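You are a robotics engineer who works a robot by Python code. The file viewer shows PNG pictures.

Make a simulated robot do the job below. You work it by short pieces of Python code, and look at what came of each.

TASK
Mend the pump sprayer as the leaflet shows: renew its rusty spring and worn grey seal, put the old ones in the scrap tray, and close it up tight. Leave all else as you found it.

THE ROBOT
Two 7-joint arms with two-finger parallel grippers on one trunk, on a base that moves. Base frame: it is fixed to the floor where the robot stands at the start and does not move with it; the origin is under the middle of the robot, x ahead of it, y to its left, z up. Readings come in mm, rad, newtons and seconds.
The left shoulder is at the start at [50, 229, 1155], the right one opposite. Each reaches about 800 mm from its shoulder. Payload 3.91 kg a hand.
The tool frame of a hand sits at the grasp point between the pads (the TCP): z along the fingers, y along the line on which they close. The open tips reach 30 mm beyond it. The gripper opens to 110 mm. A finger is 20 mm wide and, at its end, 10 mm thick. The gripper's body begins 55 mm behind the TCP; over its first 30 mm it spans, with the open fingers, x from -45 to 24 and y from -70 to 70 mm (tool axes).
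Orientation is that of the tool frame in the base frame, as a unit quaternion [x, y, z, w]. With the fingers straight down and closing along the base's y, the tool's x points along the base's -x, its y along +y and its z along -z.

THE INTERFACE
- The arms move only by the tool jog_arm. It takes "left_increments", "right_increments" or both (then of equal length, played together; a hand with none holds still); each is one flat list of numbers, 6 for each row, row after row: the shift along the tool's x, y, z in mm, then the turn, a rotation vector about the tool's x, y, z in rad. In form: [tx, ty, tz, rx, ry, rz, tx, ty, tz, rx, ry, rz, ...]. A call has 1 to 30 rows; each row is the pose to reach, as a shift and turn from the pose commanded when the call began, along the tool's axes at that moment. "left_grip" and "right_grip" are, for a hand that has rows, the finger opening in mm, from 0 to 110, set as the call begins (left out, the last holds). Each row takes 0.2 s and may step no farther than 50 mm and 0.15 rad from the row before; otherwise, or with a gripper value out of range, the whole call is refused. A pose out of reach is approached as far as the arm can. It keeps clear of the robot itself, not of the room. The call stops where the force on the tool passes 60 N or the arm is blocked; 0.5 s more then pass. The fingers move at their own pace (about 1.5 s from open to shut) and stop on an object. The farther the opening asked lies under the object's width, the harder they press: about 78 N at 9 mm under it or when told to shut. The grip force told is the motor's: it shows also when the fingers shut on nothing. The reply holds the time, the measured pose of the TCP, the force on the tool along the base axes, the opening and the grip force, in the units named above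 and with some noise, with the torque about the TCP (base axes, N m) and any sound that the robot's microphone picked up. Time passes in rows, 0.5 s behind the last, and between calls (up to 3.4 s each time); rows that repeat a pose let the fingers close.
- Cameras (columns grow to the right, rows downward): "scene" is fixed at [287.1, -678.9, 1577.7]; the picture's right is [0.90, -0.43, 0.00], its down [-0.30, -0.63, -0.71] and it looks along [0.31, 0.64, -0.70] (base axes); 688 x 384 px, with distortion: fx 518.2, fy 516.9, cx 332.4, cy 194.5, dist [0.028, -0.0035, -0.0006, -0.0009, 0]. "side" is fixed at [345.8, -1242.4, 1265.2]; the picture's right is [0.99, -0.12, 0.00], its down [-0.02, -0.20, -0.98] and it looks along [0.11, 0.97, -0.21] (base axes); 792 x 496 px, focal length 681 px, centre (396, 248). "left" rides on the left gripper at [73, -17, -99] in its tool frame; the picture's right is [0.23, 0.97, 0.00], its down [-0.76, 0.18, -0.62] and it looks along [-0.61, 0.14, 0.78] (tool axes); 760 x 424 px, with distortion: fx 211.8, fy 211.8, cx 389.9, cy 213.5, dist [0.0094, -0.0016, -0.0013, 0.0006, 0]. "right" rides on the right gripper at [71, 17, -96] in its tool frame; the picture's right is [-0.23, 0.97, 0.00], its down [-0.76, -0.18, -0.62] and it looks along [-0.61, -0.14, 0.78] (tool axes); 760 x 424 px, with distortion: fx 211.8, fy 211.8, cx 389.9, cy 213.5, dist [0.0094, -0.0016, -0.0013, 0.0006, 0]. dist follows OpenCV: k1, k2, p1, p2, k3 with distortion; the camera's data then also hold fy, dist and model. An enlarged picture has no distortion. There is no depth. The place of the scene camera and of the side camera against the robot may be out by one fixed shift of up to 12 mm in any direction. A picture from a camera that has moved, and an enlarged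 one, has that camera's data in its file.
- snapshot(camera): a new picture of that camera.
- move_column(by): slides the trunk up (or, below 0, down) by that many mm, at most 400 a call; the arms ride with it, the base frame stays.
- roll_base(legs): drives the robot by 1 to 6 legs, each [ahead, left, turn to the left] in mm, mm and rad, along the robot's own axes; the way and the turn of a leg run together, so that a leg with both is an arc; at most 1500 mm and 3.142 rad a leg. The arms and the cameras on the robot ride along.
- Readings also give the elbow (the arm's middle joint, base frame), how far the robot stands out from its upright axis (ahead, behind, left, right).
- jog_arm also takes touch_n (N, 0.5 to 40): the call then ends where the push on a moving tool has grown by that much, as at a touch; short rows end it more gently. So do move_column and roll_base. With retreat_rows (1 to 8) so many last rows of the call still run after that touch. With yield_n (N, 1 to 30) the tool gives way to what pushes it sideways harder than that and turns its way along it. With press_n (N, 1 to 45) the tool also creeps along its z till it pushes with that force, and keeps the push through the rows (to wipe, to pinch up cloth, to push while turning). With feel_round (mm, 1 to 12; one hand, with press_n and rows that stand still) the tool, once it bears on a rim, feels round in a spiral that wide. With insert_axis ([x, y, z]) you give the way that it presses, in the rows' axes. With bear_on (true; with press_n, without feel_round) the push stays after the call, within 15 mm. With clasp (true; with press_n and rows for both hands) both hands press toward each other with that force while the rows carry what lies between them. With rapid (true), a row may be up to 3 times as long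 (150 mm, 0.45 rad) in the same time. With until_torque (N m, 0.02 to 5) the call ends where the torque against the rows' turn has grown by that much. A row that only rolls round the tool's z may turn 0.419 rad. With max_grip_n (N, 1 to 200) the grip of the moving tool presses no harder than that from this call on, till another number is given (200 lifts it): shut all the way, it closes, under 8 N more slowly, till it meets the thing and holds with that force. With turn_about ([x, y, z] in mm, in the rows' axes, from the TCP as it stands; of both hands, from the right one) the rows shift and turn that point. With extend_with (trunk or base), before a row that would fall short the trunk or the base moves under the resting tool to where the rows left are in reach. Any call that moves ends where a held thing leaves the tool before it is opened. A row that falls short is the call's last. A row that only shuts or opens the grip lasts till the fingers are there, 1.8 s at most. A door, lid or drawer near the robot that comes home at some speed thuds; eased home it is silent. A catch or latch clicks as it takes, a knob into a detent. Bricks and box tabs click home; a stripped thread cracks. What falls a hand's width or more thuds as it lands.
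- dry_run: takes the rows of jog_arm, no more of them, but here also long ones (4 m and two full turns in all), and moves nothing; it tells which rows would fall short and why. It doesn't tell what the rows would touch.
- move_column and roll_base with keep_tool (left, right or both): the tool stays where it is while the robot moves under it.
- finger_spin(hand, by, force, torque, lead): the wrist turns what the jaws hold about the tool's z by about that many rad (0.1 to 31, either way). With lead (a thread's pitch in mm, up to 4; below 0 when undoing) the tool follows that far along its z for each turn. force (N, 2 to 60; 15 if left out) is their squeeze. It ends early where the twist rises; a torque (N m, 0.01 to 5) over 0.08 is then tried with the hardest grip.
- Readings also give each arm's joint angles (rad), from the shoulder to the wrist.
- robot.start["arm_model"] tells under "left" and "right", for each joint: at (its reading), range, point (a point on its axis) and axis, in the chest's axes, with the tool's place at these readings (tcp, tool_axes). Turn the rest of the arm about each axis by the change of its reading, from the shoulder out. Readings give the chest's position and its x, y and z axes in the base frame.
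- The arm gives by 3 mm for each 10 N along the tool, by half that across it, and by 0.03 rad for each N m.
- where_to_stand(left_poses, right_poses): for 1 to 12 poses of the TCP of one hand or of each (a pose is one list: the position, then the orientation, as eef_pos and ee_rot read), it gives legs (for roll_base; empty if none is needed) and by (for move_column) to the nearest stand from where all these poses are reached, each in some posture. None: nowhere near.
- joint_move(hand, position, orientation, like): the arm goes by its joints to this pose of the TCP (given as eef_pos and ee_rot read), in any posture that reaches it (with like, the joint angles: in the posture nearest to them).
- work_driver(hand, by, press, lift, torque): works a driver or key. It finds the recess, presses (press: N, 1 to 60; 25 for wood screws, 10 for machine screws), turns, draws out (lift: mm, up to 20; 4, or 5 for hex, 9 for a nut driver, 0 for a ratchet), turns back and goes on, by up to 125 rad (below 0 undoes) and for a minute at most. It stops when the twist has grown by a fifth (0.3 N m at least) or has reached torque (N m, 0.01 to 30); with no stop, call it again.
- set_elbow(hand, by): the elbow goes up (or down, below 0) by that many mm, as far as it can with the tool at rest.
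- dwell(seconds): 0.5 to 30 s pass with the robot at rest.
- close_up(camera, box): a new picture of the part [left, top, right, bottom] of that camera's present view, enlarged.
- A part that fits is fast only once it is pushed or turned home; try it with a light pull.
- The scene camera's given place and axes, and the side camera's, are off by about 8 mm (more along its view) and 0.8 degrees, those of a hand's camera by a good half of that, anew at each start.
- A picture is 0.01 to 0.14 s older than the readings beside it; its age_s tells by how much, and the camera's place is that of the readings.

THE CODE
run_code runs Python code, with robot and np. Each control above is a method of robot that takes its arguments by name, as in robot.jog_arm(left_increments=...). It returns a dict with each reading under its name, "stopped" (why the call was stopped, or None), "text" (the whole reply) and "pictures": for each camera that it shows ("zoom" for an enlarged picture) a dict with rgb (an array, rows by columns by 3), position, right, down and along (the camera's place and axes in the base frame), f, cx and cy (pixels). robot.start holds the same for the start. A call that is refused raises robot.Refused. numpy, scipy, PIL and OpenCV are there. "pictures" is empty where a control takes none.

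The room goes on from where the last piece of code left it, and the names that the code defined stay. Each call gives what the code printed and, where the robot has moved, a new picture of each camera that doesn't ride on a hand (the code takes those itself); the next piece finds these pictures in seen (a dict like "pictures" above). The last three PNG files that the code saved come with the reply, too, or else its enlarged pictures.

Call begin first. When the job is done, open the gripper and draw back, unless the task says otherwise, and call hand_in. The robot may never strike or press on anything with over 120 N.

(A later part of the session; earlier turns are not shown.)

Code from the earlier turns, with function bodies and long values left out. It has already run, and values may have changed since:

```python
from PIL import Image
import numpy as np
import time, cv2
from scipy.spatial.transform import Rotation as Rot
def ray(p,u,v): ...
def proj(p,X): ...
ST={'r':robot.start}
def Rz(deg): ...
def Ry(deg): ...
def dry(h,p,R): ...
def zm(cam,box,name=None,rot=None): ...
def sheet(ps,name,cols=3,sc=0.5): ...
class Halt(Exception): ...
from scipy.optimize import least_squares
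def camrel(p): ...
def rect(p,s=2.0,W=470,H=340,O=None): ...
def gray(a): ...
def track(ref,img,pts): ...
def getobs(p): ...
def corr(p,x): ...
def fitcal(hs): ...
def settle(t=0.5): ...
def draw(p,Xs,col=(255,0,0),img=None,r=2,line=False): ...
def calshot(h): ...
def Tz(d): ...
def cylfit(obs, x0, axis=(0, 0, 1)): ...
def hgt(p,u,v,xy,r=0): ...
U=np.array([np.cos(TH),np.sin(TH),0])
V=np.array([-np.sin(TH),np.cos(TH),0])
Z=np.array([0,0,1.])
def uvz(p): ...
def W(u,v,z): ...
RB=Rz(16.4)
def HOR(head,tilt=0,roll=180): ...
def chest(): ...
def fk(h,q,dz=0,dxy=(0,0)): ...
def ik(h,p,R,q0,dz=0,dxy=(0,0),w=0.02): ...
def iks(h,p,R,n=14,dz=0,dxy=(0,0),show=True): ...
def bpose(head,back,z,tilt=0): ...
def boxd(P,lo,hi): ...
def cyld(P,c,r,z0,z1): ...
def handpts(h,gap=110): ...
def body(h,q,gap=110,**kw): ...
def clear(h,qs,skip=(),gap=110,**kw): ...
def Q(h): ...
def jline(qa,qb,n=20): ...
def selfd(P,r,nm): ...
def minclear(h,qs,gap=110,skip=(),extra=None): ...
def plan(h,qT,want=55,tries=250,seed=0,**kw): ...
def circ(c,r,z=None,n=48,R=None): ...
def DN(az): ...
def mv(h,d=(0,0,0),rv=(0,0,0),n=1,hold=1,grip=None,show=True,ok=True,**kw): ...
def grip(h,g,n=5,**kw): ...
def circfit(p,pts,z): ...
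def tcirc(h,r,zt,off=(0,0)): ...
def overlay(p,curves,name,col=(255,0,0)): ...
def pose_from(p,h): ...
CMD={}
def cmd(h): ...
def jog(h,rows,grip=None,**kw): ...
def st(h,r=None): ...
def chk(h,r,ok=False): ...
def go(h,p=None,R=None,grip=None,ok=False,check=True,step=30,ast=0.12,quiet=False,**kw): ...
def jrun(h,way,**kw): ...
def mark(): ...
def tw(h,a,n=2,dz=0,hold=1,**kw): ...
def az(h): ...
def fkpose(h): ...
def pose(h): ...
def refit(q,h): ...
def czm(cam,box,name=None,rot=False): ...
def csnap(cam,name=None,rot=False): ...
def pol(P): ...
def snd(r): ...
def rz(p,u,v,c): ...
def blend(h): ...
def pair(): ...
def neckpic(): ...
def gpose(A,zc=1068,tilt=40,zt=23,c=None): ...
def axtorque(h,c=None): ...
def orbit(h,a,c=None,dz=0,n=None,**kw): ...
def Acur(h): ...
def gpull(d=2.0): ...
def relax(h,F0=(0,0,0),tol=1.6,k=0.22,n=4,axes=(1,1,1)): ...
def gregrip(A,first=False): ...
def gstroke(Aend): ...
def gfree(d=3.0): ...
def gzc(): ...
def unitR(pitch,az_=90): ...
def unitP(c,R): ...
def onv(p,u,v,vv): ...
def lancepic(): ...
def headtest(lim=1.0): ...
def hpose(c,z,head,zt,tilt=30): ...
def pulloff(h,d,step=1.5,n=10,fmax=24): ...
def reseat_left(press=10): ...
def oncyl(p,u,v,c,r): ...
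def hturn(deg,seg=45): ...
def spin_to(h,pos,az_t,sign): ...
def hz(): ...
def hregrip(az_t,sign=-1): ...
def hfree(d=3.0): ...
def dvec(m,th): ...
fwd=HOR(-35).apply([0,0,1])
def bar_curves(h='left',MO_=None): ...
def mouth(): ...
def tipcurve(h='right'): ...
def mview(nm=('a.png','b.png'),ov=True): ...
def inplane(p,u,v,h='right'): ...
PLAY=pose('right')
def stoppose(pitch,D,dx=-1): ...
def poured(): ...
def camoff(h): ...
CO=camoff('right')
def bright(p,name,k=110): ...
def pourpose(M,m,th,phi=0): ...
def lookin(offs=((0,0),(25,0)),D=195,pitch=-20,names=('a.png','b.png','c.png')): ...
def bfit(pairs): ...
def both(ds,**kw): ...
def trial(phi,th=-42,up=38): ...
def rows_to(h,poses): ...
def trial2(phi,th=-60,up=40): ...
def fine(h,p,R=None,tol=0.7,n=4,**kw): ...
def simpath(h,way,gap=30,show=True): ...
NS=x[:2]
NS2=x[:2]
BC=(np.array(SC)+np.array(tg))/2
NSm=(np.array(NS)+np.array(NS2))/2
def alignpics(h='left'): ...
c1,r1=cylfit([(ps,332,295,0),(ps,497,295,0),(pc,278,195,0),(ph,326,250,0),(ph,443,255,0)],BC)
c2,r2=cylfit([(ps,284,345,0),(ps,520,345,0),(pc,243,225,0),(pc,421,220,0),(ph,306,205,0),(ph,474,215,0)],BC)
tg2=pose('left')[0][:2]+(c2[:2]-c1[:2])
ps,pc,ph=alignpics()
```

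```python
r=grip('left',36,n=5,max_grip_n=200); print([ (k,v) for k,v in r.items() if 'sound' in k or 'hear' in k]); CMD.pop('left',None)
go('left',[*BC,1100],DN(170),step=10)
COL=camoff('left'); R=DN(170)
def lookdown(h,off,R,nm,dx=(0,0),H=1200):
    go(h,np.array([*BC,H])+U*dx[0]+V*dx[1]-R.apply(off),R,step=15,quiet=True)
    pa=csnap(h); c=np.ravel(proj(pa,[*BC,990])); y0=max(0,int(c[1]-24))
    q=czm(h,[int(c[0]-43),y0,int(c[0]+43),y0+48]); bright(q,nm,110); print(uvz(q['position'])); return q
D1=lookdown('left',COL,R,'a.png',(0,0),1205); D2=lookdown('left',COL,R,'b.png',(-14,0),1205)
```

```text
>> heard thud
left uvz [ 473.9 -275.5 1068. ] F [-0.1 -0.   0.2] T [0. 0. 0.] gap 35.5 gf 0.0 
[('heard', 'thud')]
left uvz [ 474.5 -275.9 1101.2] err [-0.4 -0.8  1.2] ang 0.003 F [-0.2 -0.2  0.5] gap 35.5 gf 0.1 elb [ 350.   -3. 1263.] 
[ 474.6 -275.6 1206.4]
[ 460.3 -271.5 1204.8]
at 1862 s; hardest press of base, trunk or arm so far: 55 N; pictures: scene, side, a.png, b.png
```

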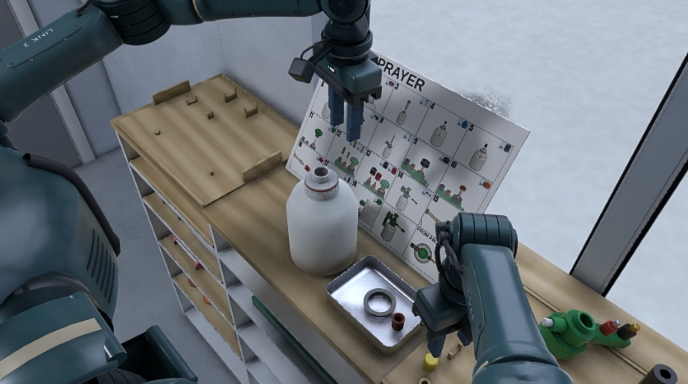

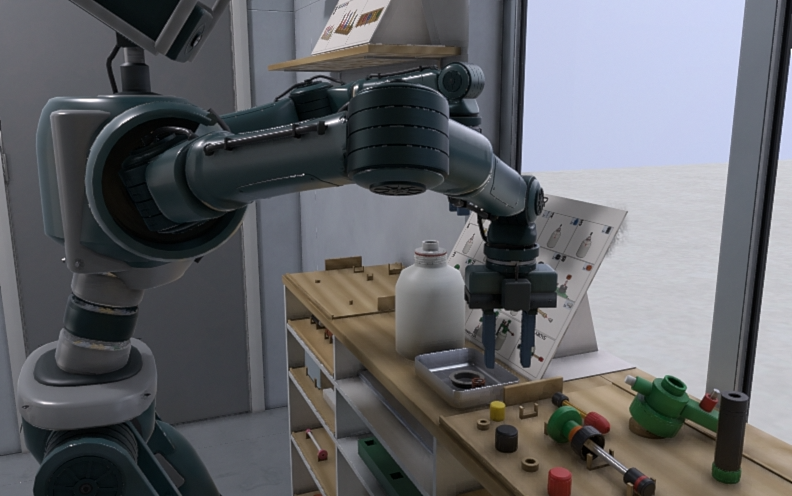

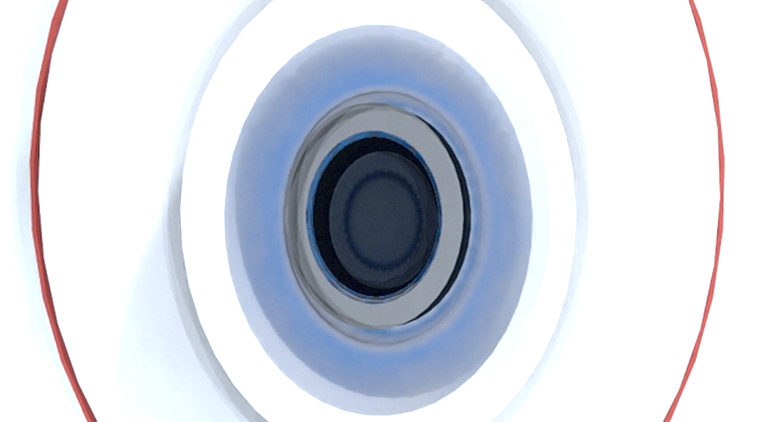

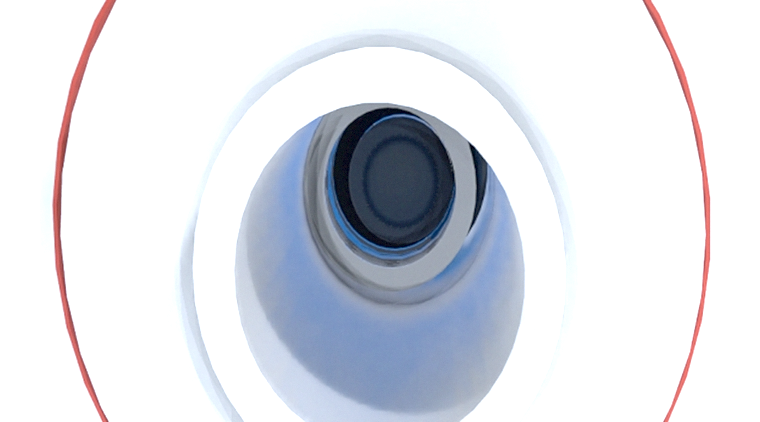

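```python
def zfit(pairs,r=None):
    def res(x):
        out=[]
        for q,pts in pairs:
            for u,v in pts:
                o,d=ray(q,u,v); X=o+d*(x[2]-o[2])/d[2]; out.append(np.hypot(X[0]-x[0],X[1]-x[1])-(x[3] if r is None else r))
        return out+([x[3]] if r else [])
    s=least_squares(res,[*BC,960,10]); return uvz(s.x[:3]),s.x[3].round(2),np.abs(s.fun).max().round(2)
print('bore',zfit([(D1,[(379,25),(225,218),(532,218),(380,415)]),(D2,[(378,103),(235,272),(524,275)])]))
si=[(D1,[(373,131),(306,217),(441,217),(373,304)]),(D2,[(326,185),(455,185),(390,266)])]
print('spring in',zfit(si),zfit(si[:1],7.5))
vv=[(D1,[(384,152),(329,220),(437,220),(384,289)]),(D2,[(349,180),(453,180),(400,116),(401,244)])]
print('valve',zfit(vv),zfit(vv[:1],6.5))
for q,nm in ((D1,'a.png'),(D2,'b.png')):
    im=q['rgb'][60:360,240:540].astype(float); Image.fromarray(cv2.resize(np.clip(255*(im/70)**0.6,0,255).astype('uint8'),None,fx=2.4,fy=2.4,interpolation=cv2.INTER_CUBIC)).save(nm)
```

```text
bore (array([ 475.8, -275.1, 1034.1]), np.float64(11.01), np.float64(0.76))
spring in (array([ 475.6, -275.8,  935.1]), np.float64(7.72), np.float64(0.86)) (array([ 475.4, -276.5,  941.5]), np.float64(0.0), np.float64(0.03))
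valve (array([ 475.8, -274.7,  921.6]), np.float64(6.45), np.float64(0.76)) (array([ 475.6, -275.5,  918.3]), np.float64(0.0), np.float64(0.0))
at 1862 s; hardest press of base, trunk or arm so far: 55 N; pictures: a.png, b.png
```

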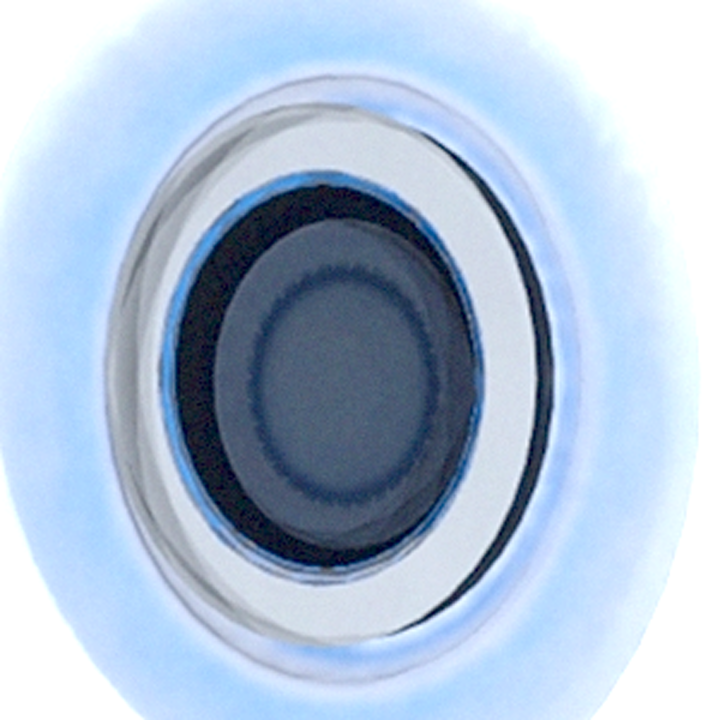

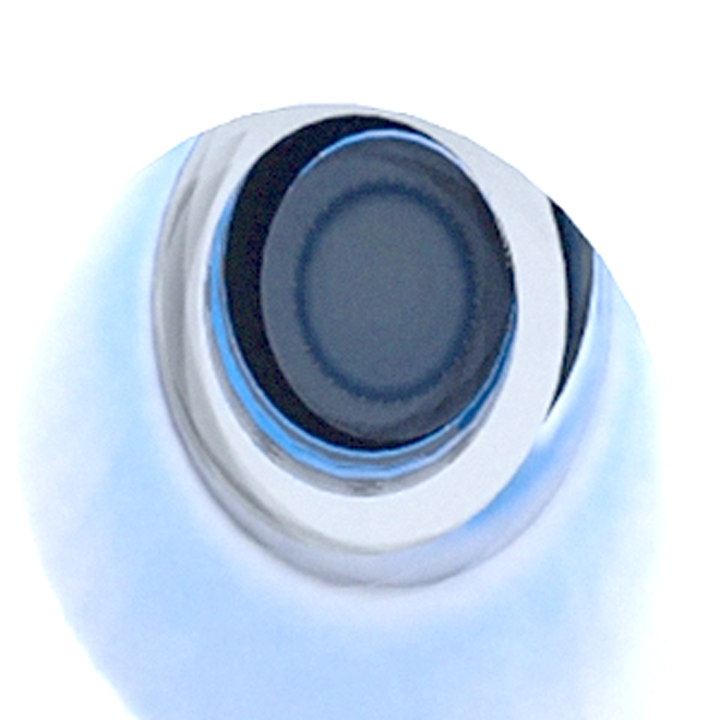

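```python
go('left',W(470,-140,1100),DN(170),step=25)
go('left',W(450,-70,1020),DN(100),step=25,grip=110)
go('left',W(440,-80,1020),DN(10),step=25)
go('left',W(430,-130,1080),HOR(-25,45),step=25,ast=0.1)
go('left',W(410,-200,1080),HOR(-35),step=25,ast=0.1); print(Q('left'))
P0=PLAY[0]
go('right',P0+Z*30,DN(55),step=15)
go('right',P0+Z*0.5,DN(55),step=5,touch_n=2); fine('right',P0+Z*0.5,tol=0.9)
a=czm('right',[330,130,450,230],'a.png')
grip('right',5,n=7,max_grip_n=20); settle(); st('right'); PPICK=pose('right')
b=czm('right',[330,130,450,230],'b.png')
```

```text
left uvz [ 467.8 -139.5 1099.7] err [-2.2  0.5 -0.3] ang 0.007 F [-0.2 -0.   0.2] gap 35.5 gf 0.0 elb [ 314.  116. 1254.] 
left uvz [ 451.3  -70.5 1020.4] err [ 1.3 -0.5  0.4] ang 0.007 F [ 0.3 -0.2  0.5] gap 110.0 gf 0.1 elb [ 280.  177. 1205.] 
left uvz [ 441.8  -81.3 1018.8] err [ 1.8 -1.3 -1.2] ang 0.003 F [0.1 0.2 0.2] gap 110.0 gf 0.1 elb [ 285.  172. 1199.] 
left uvz [ 428.5 -131.7 1080.2] err [-1.5 -1.7  0.2] ang 0.004 F [-0.  -0.2 -0.1] gap 110.0 gf 0.1 elb [ 239.  217. 1202.] 
Traceback (most recent call last):
  File "code202", line 6, in <module>
    go('left',W(410,-200,1080),HOR(-35),step=25,ast=0.1); print(Q('left'))
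    ~~^^^^^^^^^^^^^^^^^^^^^^^^^^^^^^^^^^^^^^^^^^^^^^^^^^
  File "code48", line 47, in go
    if 'every row' not in t: raise Halt('dry: '+t)
                             ^^^^^^^^^^^^^^^^^^^^^
Halt: dry: left hand would fall short: row 2, 3 (row 2: joint 4 at its end (1 is at the shoulder); short by 4.0 mm and 0.052 rad; another posture of the arm reaches the last pose; with extend_with the robot looks for a place from which the rows are in reach)
at 1874 s; hardest press of base, trunk or arm so far: 55 N; pictures: scene, side
```

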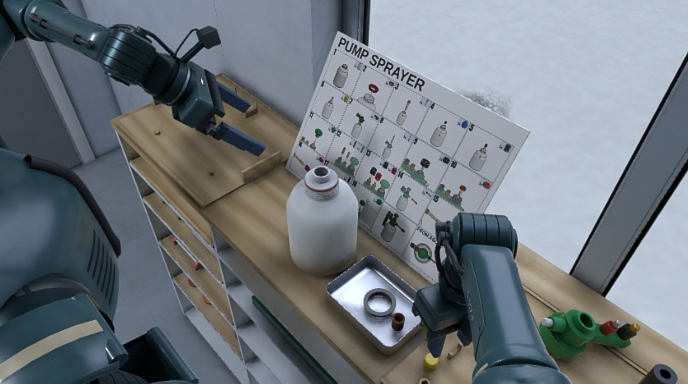

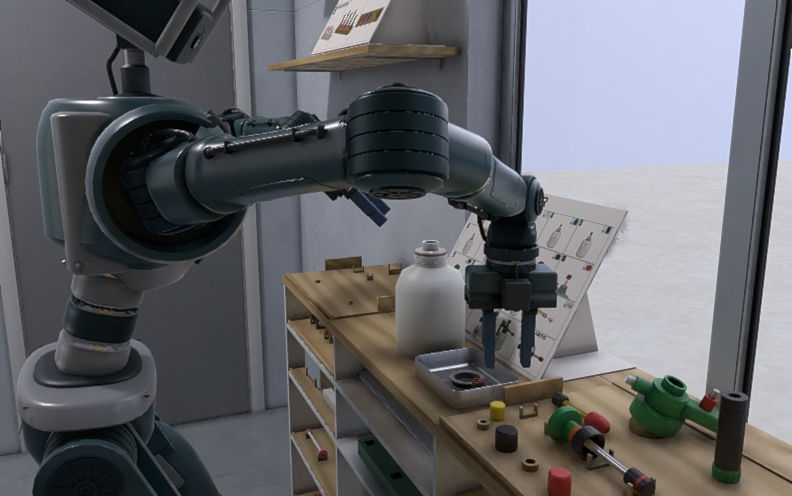

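```python
go('left',W(420,-160,1025),HOR(-35,30),step=20,ast=0.1)
go('left',np.array([*BC,1002])-fwd*100,HOR(-35),step=15,ast=0.08); print(Q('left'))
P0=PLAY[0]
go('right',P0+Z*30,DN(55),step=15)
go('right',P0+Z*0.5,DN(55),step=5,touch_n=2); fine('right',P0+Z*0.5,tol=0.9)
a=czm('right',[330,130,450,230],'a.png')
grip('right',5,n=7,max_grip_n=20); settle(); st('right'); PPICK=pose('right')
b=czm('right',[330,130,450,230],'b.png')
```

```text
left uvz [ 419.5 -159.1 1026.6] err [-0.5  0.9  1.6] ang 0.004 F [ 0.5 -0.1 -0.1] gap 110.0 gf 0.0 elb [ 223.  230. 1146.] 
left uvz [ 393.1 -218.5 1001.6] err [ 0.2 -0.7 -0.4] ang 0.005 F [0.3 0.1 0. ] gap 110.0 gf 0.0 elb [ 217.  192. 1031.] 
[ 0.843  0.846 -1.597  2.368 -0.777 -0.941 -1.513]
right uvz [ 442.7 -551.7  917.8] err [-1.3 -0.9 -1.1] ang 0.006 F [-0.1  0.   0.3] gap 36.1 gf 0.0 elb [ 231. -736. 1214.] 
right uvz [ 444.8 -551.2  889.5] err [ 0.8 -0.4  0. ] ang 0.006 F [-0.2  0.1 -0.1] gap 36.1 gf 0.0 elb [ 240. -730. 1205.] 
right fine [ 444.8 -551.2  889.5] err [ 0.8 -0.4  0. ]
right uvz [ 443.8 -550.7  890.1] F [-0.  -0.1 -0. ] T [-0.02 -0.02  0.02] gap 19.3 gf 20.4 
right uvz [ 443.8 -550.7  890.1] F [ 0.  -0.  -0.4] T [ 0.03  0.01 -0.03] gap 19.3 gf 19.8
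at 1886 s; hardest press of base, trunk or arm so far: 55 N; pictures: scene, side, a.png, b.png
```

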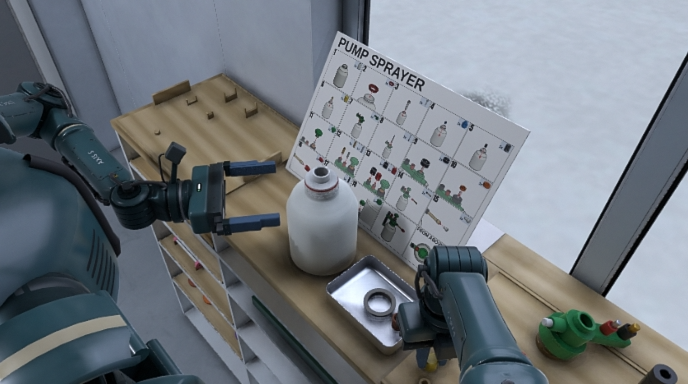

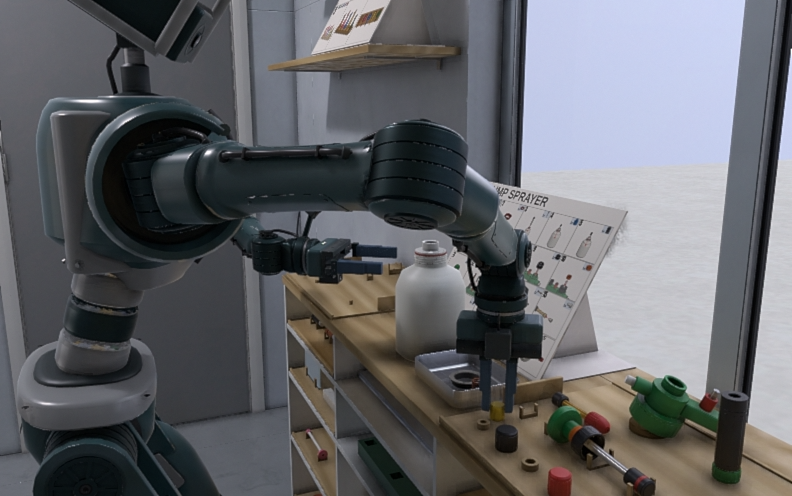

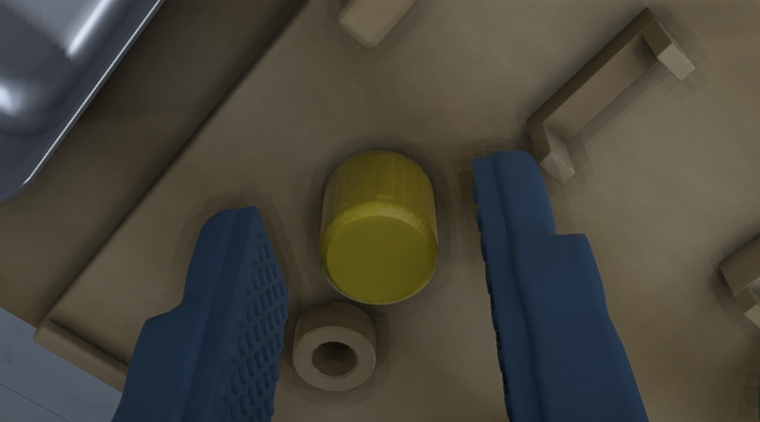

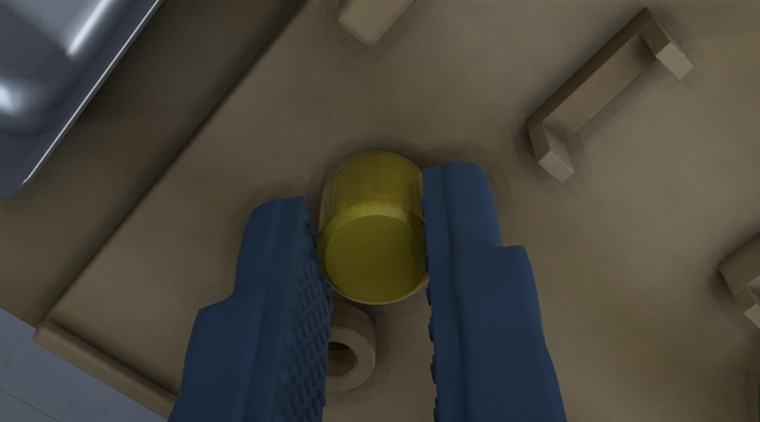

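```python
CMD.pop('right',None)
go('right',P0+Z*60,DN(55),step=12)
go('right',W(450,-480,1100),DN(100),step=25)
go('right',[*BC,1105],DN(150),step=25)
go('right',[*BC,1087],DN(150),step=7); fine('right',[*BC,1086],tol=0.7)
ps=czm('side',[408,218,452,253],'a.png'); pl=czm('left',[345,100,435,160],'b.png'); ph=czm('right',[345,120,435,210],'c.png')
```

```text
right uvz [ 444.6 -549.1  948.8] err [ 0.6  1.7 -0.2] ang 0.004 F [-0.2  0.  -0.5] gap 19.3 gf 20.1 elb [ 229. -739. 1224.] 
right uvz [ 450.8 -478.8 1100.2] err [0.8 1.2 0.2] ang 0.006 F [-0.1  0.3 -0.8] gap 19.3 gf 20.4 elb [ 247. -702. 1284.] 
right uvz [ 475.  -276.9 1106.1] err [ 0.1 -1.8  1.1] ang 0.002 F [0.1 0.3 0. ] gap 19.3 gf 19.9 elb [ 335. -544. 1290.] 
right uvz [ 475.8 -274.7 1086.6] err [ 0.9  0.4 -0.4] ang 0.002 F [ 0.1 -0.1  0.5] gap 19.3 gf 20.1 elb [ 336. -543. 1281.] 
right fine [ 475.5 -275.3 1085.8] err [ 0.6 -0.2 -0.2]
at 1895 s; hardest press of base, trunk or arm so far: 55 N; pictures: scene, side, a.png, b.png, c.png
```

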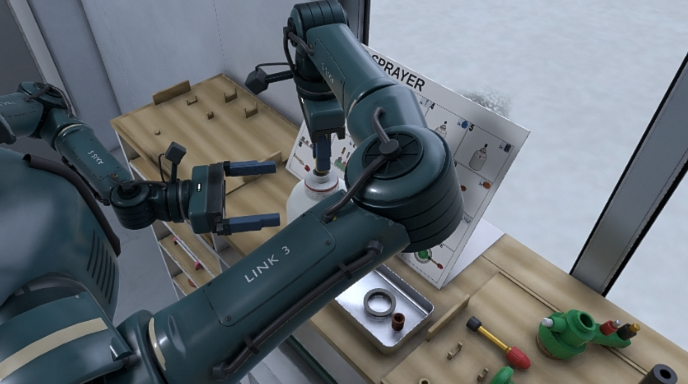

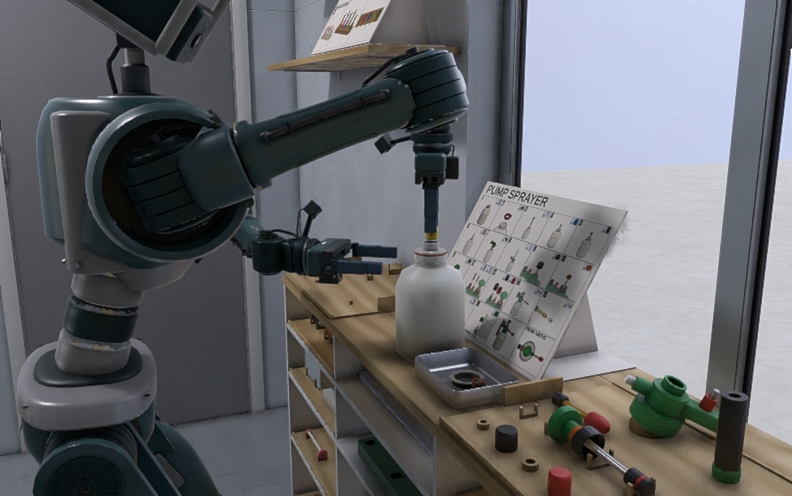

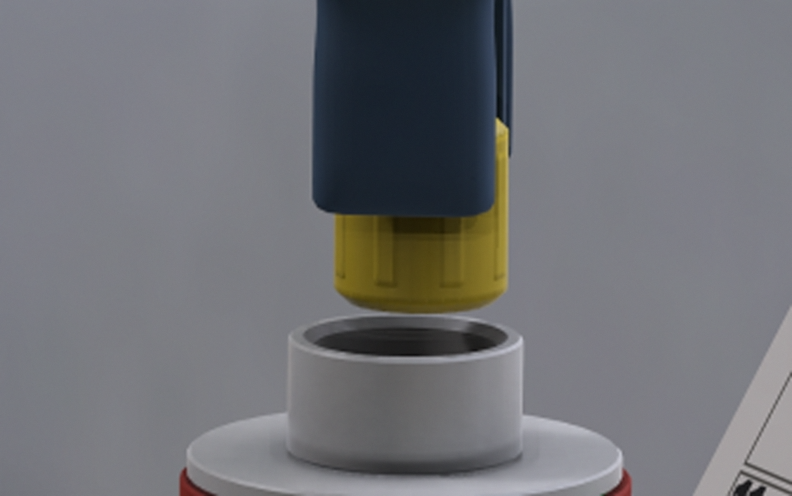

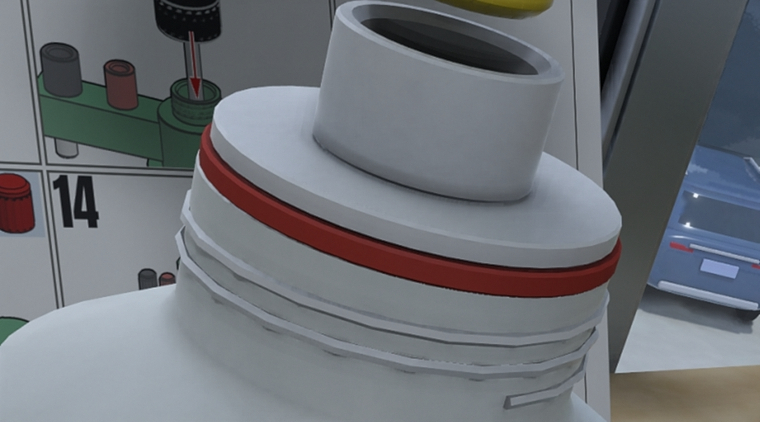

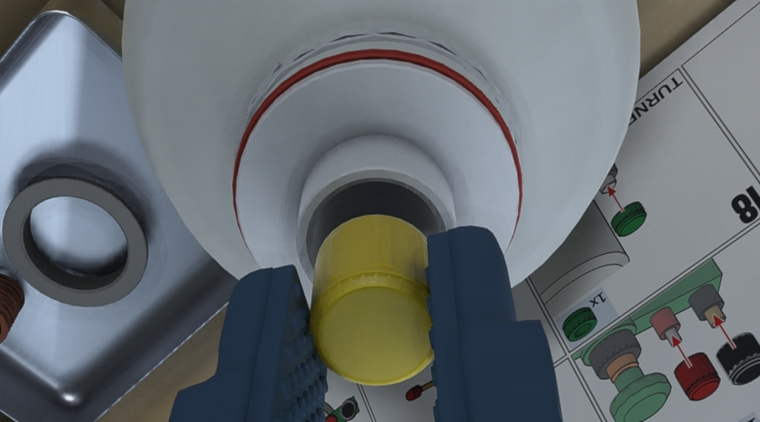

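```python
tg3=pose('right')[0]-U*1.45+V*1.3
fine('right',[tg3[0],tg3[1],1084.5],tol=0.5,n=6)
ps=czm('side',[408,218,452,253],'a.png')
r=mv('right',-Z*15.5,n=9,touch_n=1.5); settle(); st('right')
czm('side',[408,218,452,253],'b.png');
```

```text
right fine [ 473.9 -274.3 1084.7] err [-0.1 -0.3  0.2]
right uvz [ 472.8 -274.7 1078.3] F [ 0.5 -0.8  0.4] T [-0.01  0.01 -0.01] gap 19.3 gf 20.2 STOP stopped in row 5 (right hand): the force on the tool changed by as much as was asked; the 
right uvz [ 472.9 -274.6 1078.4] F [-0.   0.1  0. ] T [ 0.03 -0.01 -0.01] gap 19.3 gf 20.3
at 1899 s; hardest press of base, trunk or arm so far: 55 N; pictures: scene, side, a.png, b.png
```

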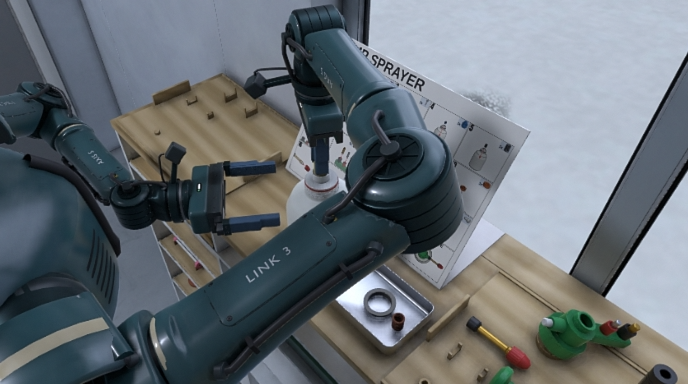

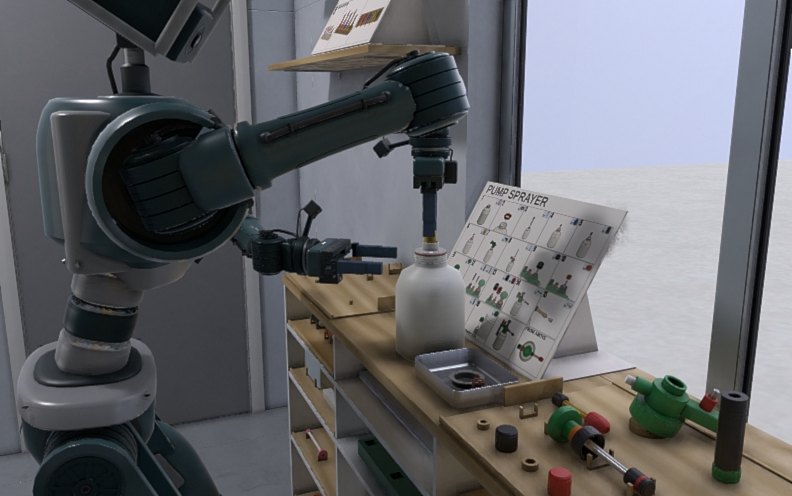

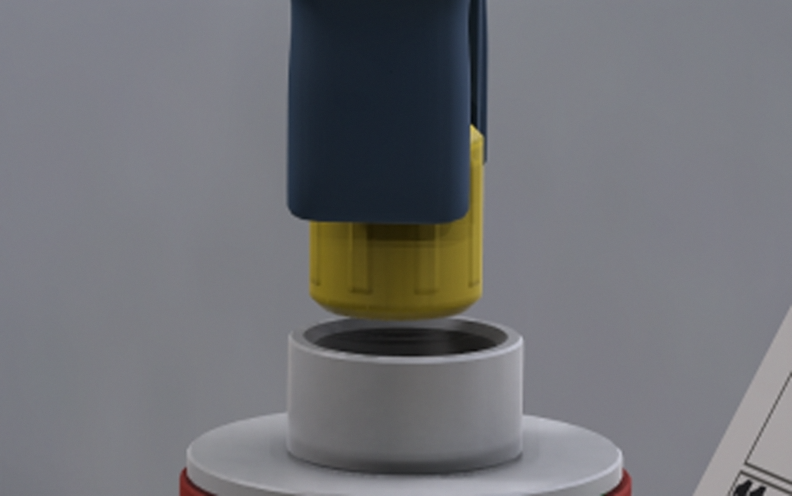

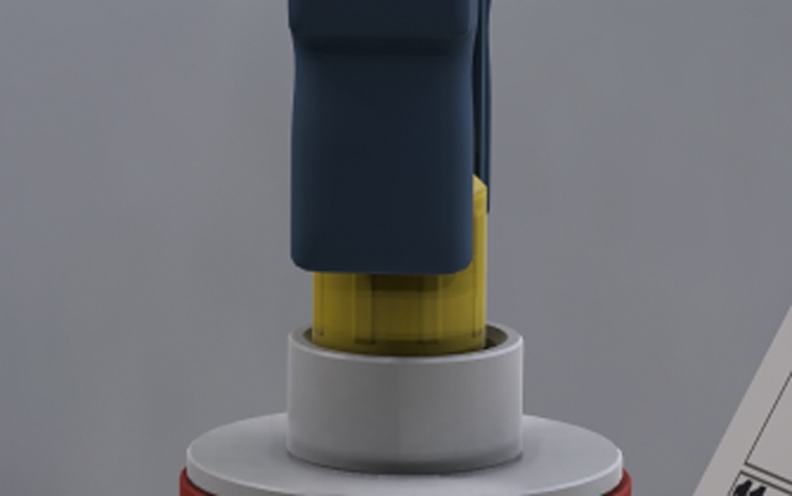

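```python
r=mv('right',-Z*9+U*0.6,n=6,touch_n=3); settle(); st('right')
if pose('right')[0][2]<1072:
    grip('right',36,n=5,max_grip_n=200); CMD.pop('right',None)
    go('right',[*BC,1105],DN(150),step=10)
    E1=lookdown('right',CO,DN(120),'a.png',(0,0),1220); E2=lookdown('right',CO,DN(120),'b.png',(-2,7.4),1220)
    Image.fromarray(E2['rgb']).save('c.png')
```

```text
right uvz [ 474.  -274.5 1069.4] F [-0.3  0.8  0. ] T [ 0.02 -0.02  0.03] gap 19.3 gf 20.0 
right uvz [ 473.9 -274.6 1069.4] F [ 0.1 -0.4  0.3] T [-0.    0.02  0.04] gap 19.3 gf 20.1 
right uvz [ 473.9 -274.6 1069.5] F [ 0.1 -0.1  0.2] T [ 0.02 -0.05  0.01] gap 36.2 gf 0.1 
right uvz [ 474.5 -275.1 1104.9] err [-0.4  0.  -0.1] ang 0.001 F [ 0.6 -0.3 -0. ] gap 36.2 gf 0.0 elb [ 334. -542. 1287.] 
[ 473.9 -275.5 1220.9]
[ 474.4 -267.2 1221.4]
at 1908 s; hardest press of base, trunk or arm so far: 55 N; pictures: scene, side, a.png, b.png, c.png
```

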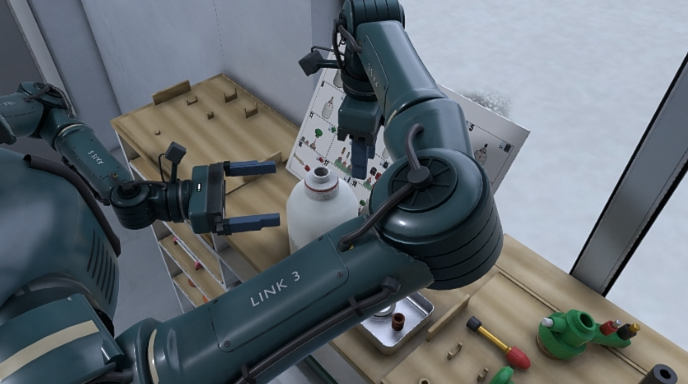

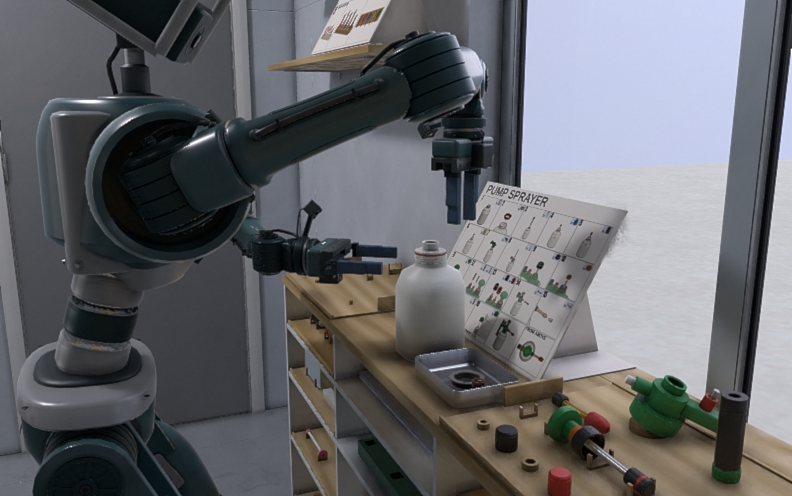

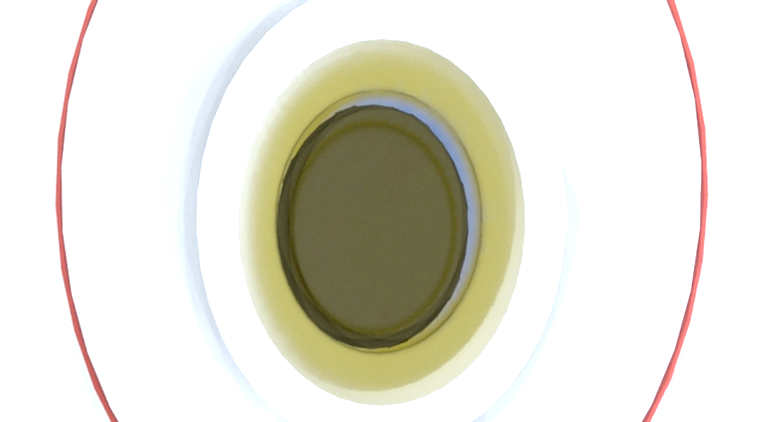

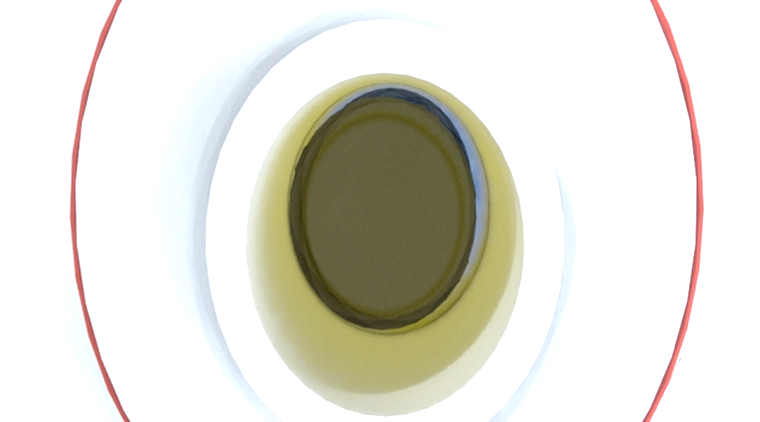

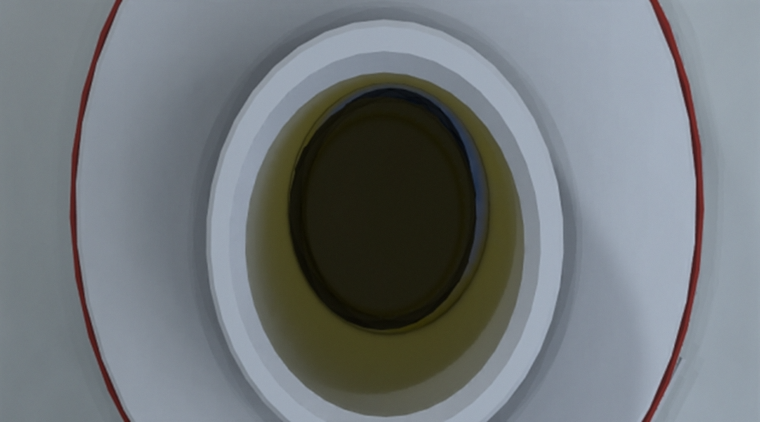

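```python
go('right',W(470,-480,1110),DN(130),step=25,grip=66)
go('right',W(590,-640,1010),DN(140),step=25); print(Q('right'))
def zoomat(cam,X,w,name):
    pa=csnap(cam); c=np.ravel(proj(pa,X)); Wd,Hd=pa['rgb'].shape[1],pa['rgb'].shape[0]; h=int(w*Hd/Wd)
    x0=int(np.clip(c[0]-w/2,0,Wd-w)); y0=int(np.clip(c[1]-h/2,0,Hd-h)); return czm(cam,[x0,y0,x0+w,y0+h],name)
HC=W(630,-672,885)
go('right',W(615,-690,990),DN(140),step=20)
H1=zoomat('right',HC,170,'a.png')
go('right',W(590,-730,1010),DN(75),step=20); print(Q('right'))
H2=zoomat('right',HC,190,'b.png')
H3=zoomat('side',HC,140,'c.png')
```

```text
right uvz [ 469.1 -480.9 1108.9] err [-0.9 -0.9 -1.1] ang 0.005 F [-0.3  0.2 -0.3] gap 65.9 gf 0.1 elb [ 256. -693. 1275.] 
right uvz [ 591.3 -640.2 1010.9] err [ 1.3 -0.2  0.9] ang 0.002 F [-0.   0.2  0.2] gap 65.9 gf 0.0 elb [ 295. -677. 1213.] 
[ 1.733  0.71  -1.845  0.922 -1.374  1.513 -2.258]
right uvz [ 617.8 -690.7  989.2] err [ 2.8 -0.7 -0.8] ang 0.001 F [-0.  -0.1 -0.1] gap 65.9 gf 0.2 elb [ 323. -632. 1189.] 
right uvz [ 588.9 -728.8 1011.8] err [-1.1  1.2  1.8] ang 0.003 F [-0.2 -0.2 -0.3] gap 65.9 gf 0.1 elb [ 289. -677. 1209.] 
[ 1.717  0.719 -1.89   0.646 -1.33   1.527 -1.412]
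at 1917 s; hardest press of base, trunk or arm so far: 55 N; pictures: scene, side, a.png, b.png, c.png
```

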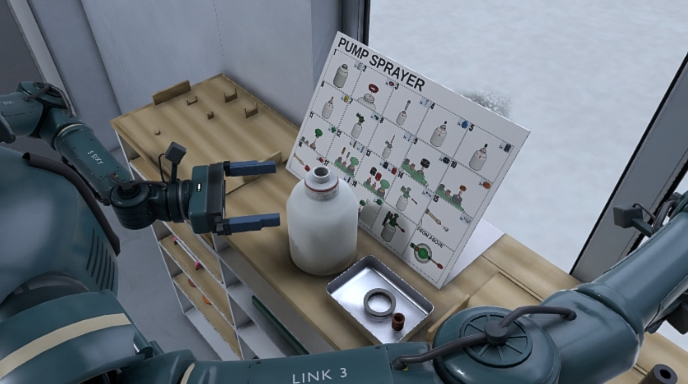

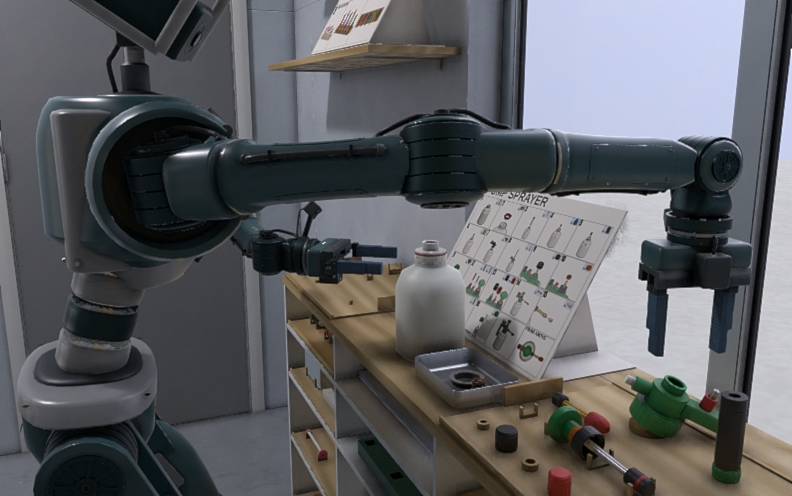

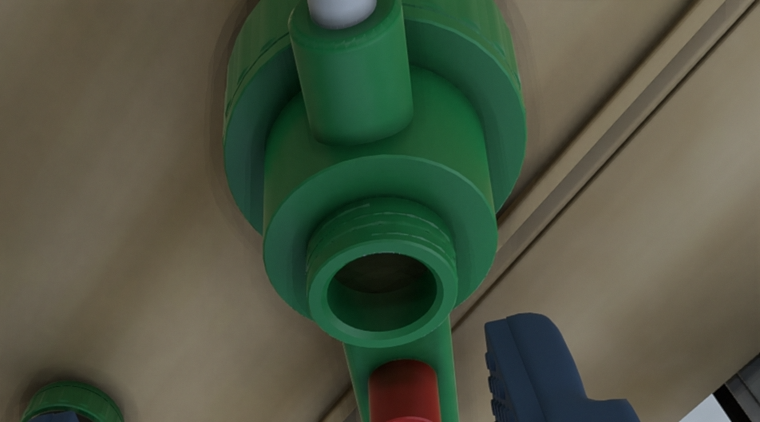

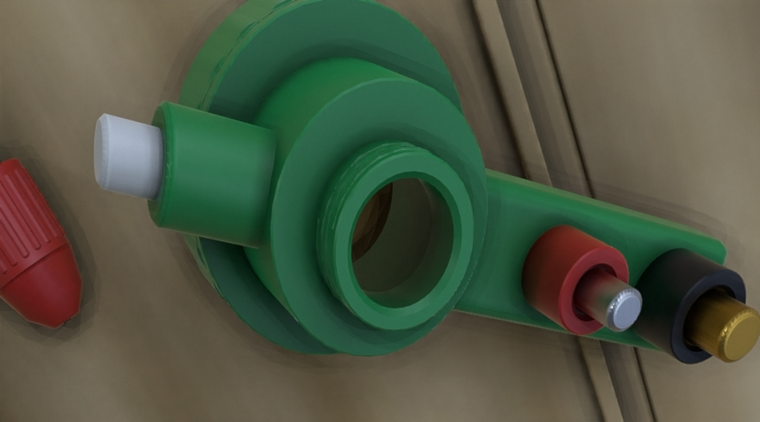

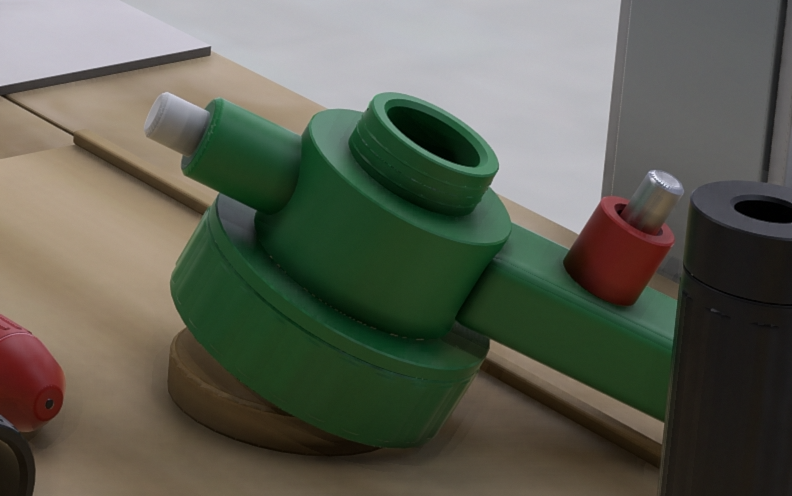

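```python
def headcurves(t,R):
    C=[circ(t+R.apply([0,0,z]),r,R=R,n=120) for r,z in ((14.7,65),(24,52),(33,23),(33,1))]
    C.append(circ(t+R.apply([57,0,37]),5.5,R=R*Rot.from_rotvec([0,np.pi/2,0])))
    C.append(t+R.apply([[-24,12,49],[-93,12,49],[-93,-12,49],[-24,-12,49]]))
    return C
def headfit(obs,pts,t0,R0):
    def res(x):
        t=x[:3]; R=Rot.from_rotvec(x[3:6])*R0; C=headcurves(t,R); out=[]
        for q,k,L in obs:
            P=proj(q,C[k]); sc=np.linalg.norm(np.asarray(q['position'])-t)/q['f']
            for uv in L:
                A,B=P[:-1],P[1:]; d=B-A; s=np.clip(((uv-A)*d).sum(1)/(d*d).sum(1),0,1); out.append(np.linalg.norm(A+d*s[:,None]-uv,axis=1).min()*sc)
        for q,X,uv in pts:
            X=[X[0],X[1],x[6+X[2]] if X[2]<2 else X[2]]
            sc=np.linalg.norm(np.asarray(q['position'])-t)/q['f']; out+=list((proj(q,t+R.apply(X))[0]-uv)*sc)
        return out+[(x[6]-75)*0.01,(x[7]-75)*0.01]
    s=least_squares(res,[*t0,0,0,0,75,75],x_scale=[1,1,1,.02,.02,.02,1,1]); return s.x[:3],Rot.from_rotvec(s.x[3:6])*R0,s.x[6:],np.round(s.fun,1)
R0h=RB*Rz(140)*Ry(-27)
print(uvz(R0h.apply([0,0,100])),uvz(R0h.apply([100,0,0])))
obs=[(H1,0,[(382,238),(308,295),(456,288),(382,347)]),(H1,1,[(378,155),(263,245),(497,238),(300,180),(460,180)]),(H1,2,[(224,150),(527,140),(250,65),(490,55)]),
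 (H2,0,[(410,149),(335,245),(473,225),(395,330)]),(H2,1,[(395,78),(272,230),(487,180),(365,356),(320,118)]),(H2,2,[(250,40),(420,40),(300,352),(205,270)]),
 (H3,0,[(370,105),(498,168),(440,104),(430,167)]),(H3,1,[(308,128),(511,222),(400,218),(470,246)]),(H3,2,[(216,205),(489,345),(330,325),(420,368)])]
pts=[(H2,(57,0,37),(103,152)),(H3,(57,0,37),(156,115)),(H2,(-46,0,0),(625,310)),(H3,(-46,0,0),(666,183)),(H2,(-80,0,1),(742,336))]
tH,RH,pz_,rs=headfit(obs,pts,W(615,-660,860),R0h); print(uvz(tH),'axis',uvz(RH.apply([0,0,100])),'x',uvz(RH.apply([100,0,0])),pz_,rs)
for q,nm in ((H1,'a.png'),(H2,'b.png'),(H3,'c.png')): overlay(q,headcurves(tH,RH),nm)
GT_=lambda tH,RH,zz=57:(tH+RH.apply([0,0,zz]),RH*Rot.from_matrix(np.diag([1,-1,-1.])))
pg,Rg=GT_(tH,RH); print(uvz(pg),dry('right',pg,Rg)); print(ST['r']['stands out'],ST['r']['robot x, y, heading'])
print(robot.where_to_stand(right_poses=[[*pg,*Rg.as_quat()],[*(pg+RH.apply([0,0,70])),*Rg.as_quat()]])['text'])
```

```text
[ 34.8 -29.2  89.1] [-68.3  57.3  45.4]
[ 616.5 -659.2  856.3] axis [ 23.9 -29.3  92.6] x [-70.6  60.2  37.3] [78.14814153 79.382722  ] [ 0.8  0.2  0.3  0.3  0.5  0.   0.6  0.4  1.6  0.4  1.6  1.7  0.2  2.1
  1.5  0.8  0.1  0.5  0.6  0.   0.   0.8  0.5  0.6  0.1  1.7  1.6  0.6
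  0.6  2.7  0.4  0.2  0.1  0.2  0.5  0.1  2.1  0.9 -3.5 -0.7 -3.4  0.
 -0.4 -0.6  0.1 -0.6  0.1 -0.1  0.   0. ]
[ 630.2 -675.9  909. ] right hand would fall short: row 2, 3, 4, 5 (row 2: joint 4 at its end (1 is at the shoulder); short by 9.0 mm and 0.087 rad; no clear posture reaches the last pose from here; it does with the base 200.0 mm ahead and 0.0 to the left; with extend_with the robot looks for a place from which the rows are in reach)
[651.0, 295.0, 507.0, 515.0] [72.7, -246.5, 0.282]
legs: [[0.0, -300.0, 0.0], [0.0, 0.0, 1.047]]
by: 0.0
at 1917 s; hardest press of base, trunk or arm so far: 55 N; pictures: scene, side, a.png, b.png, c.png
```

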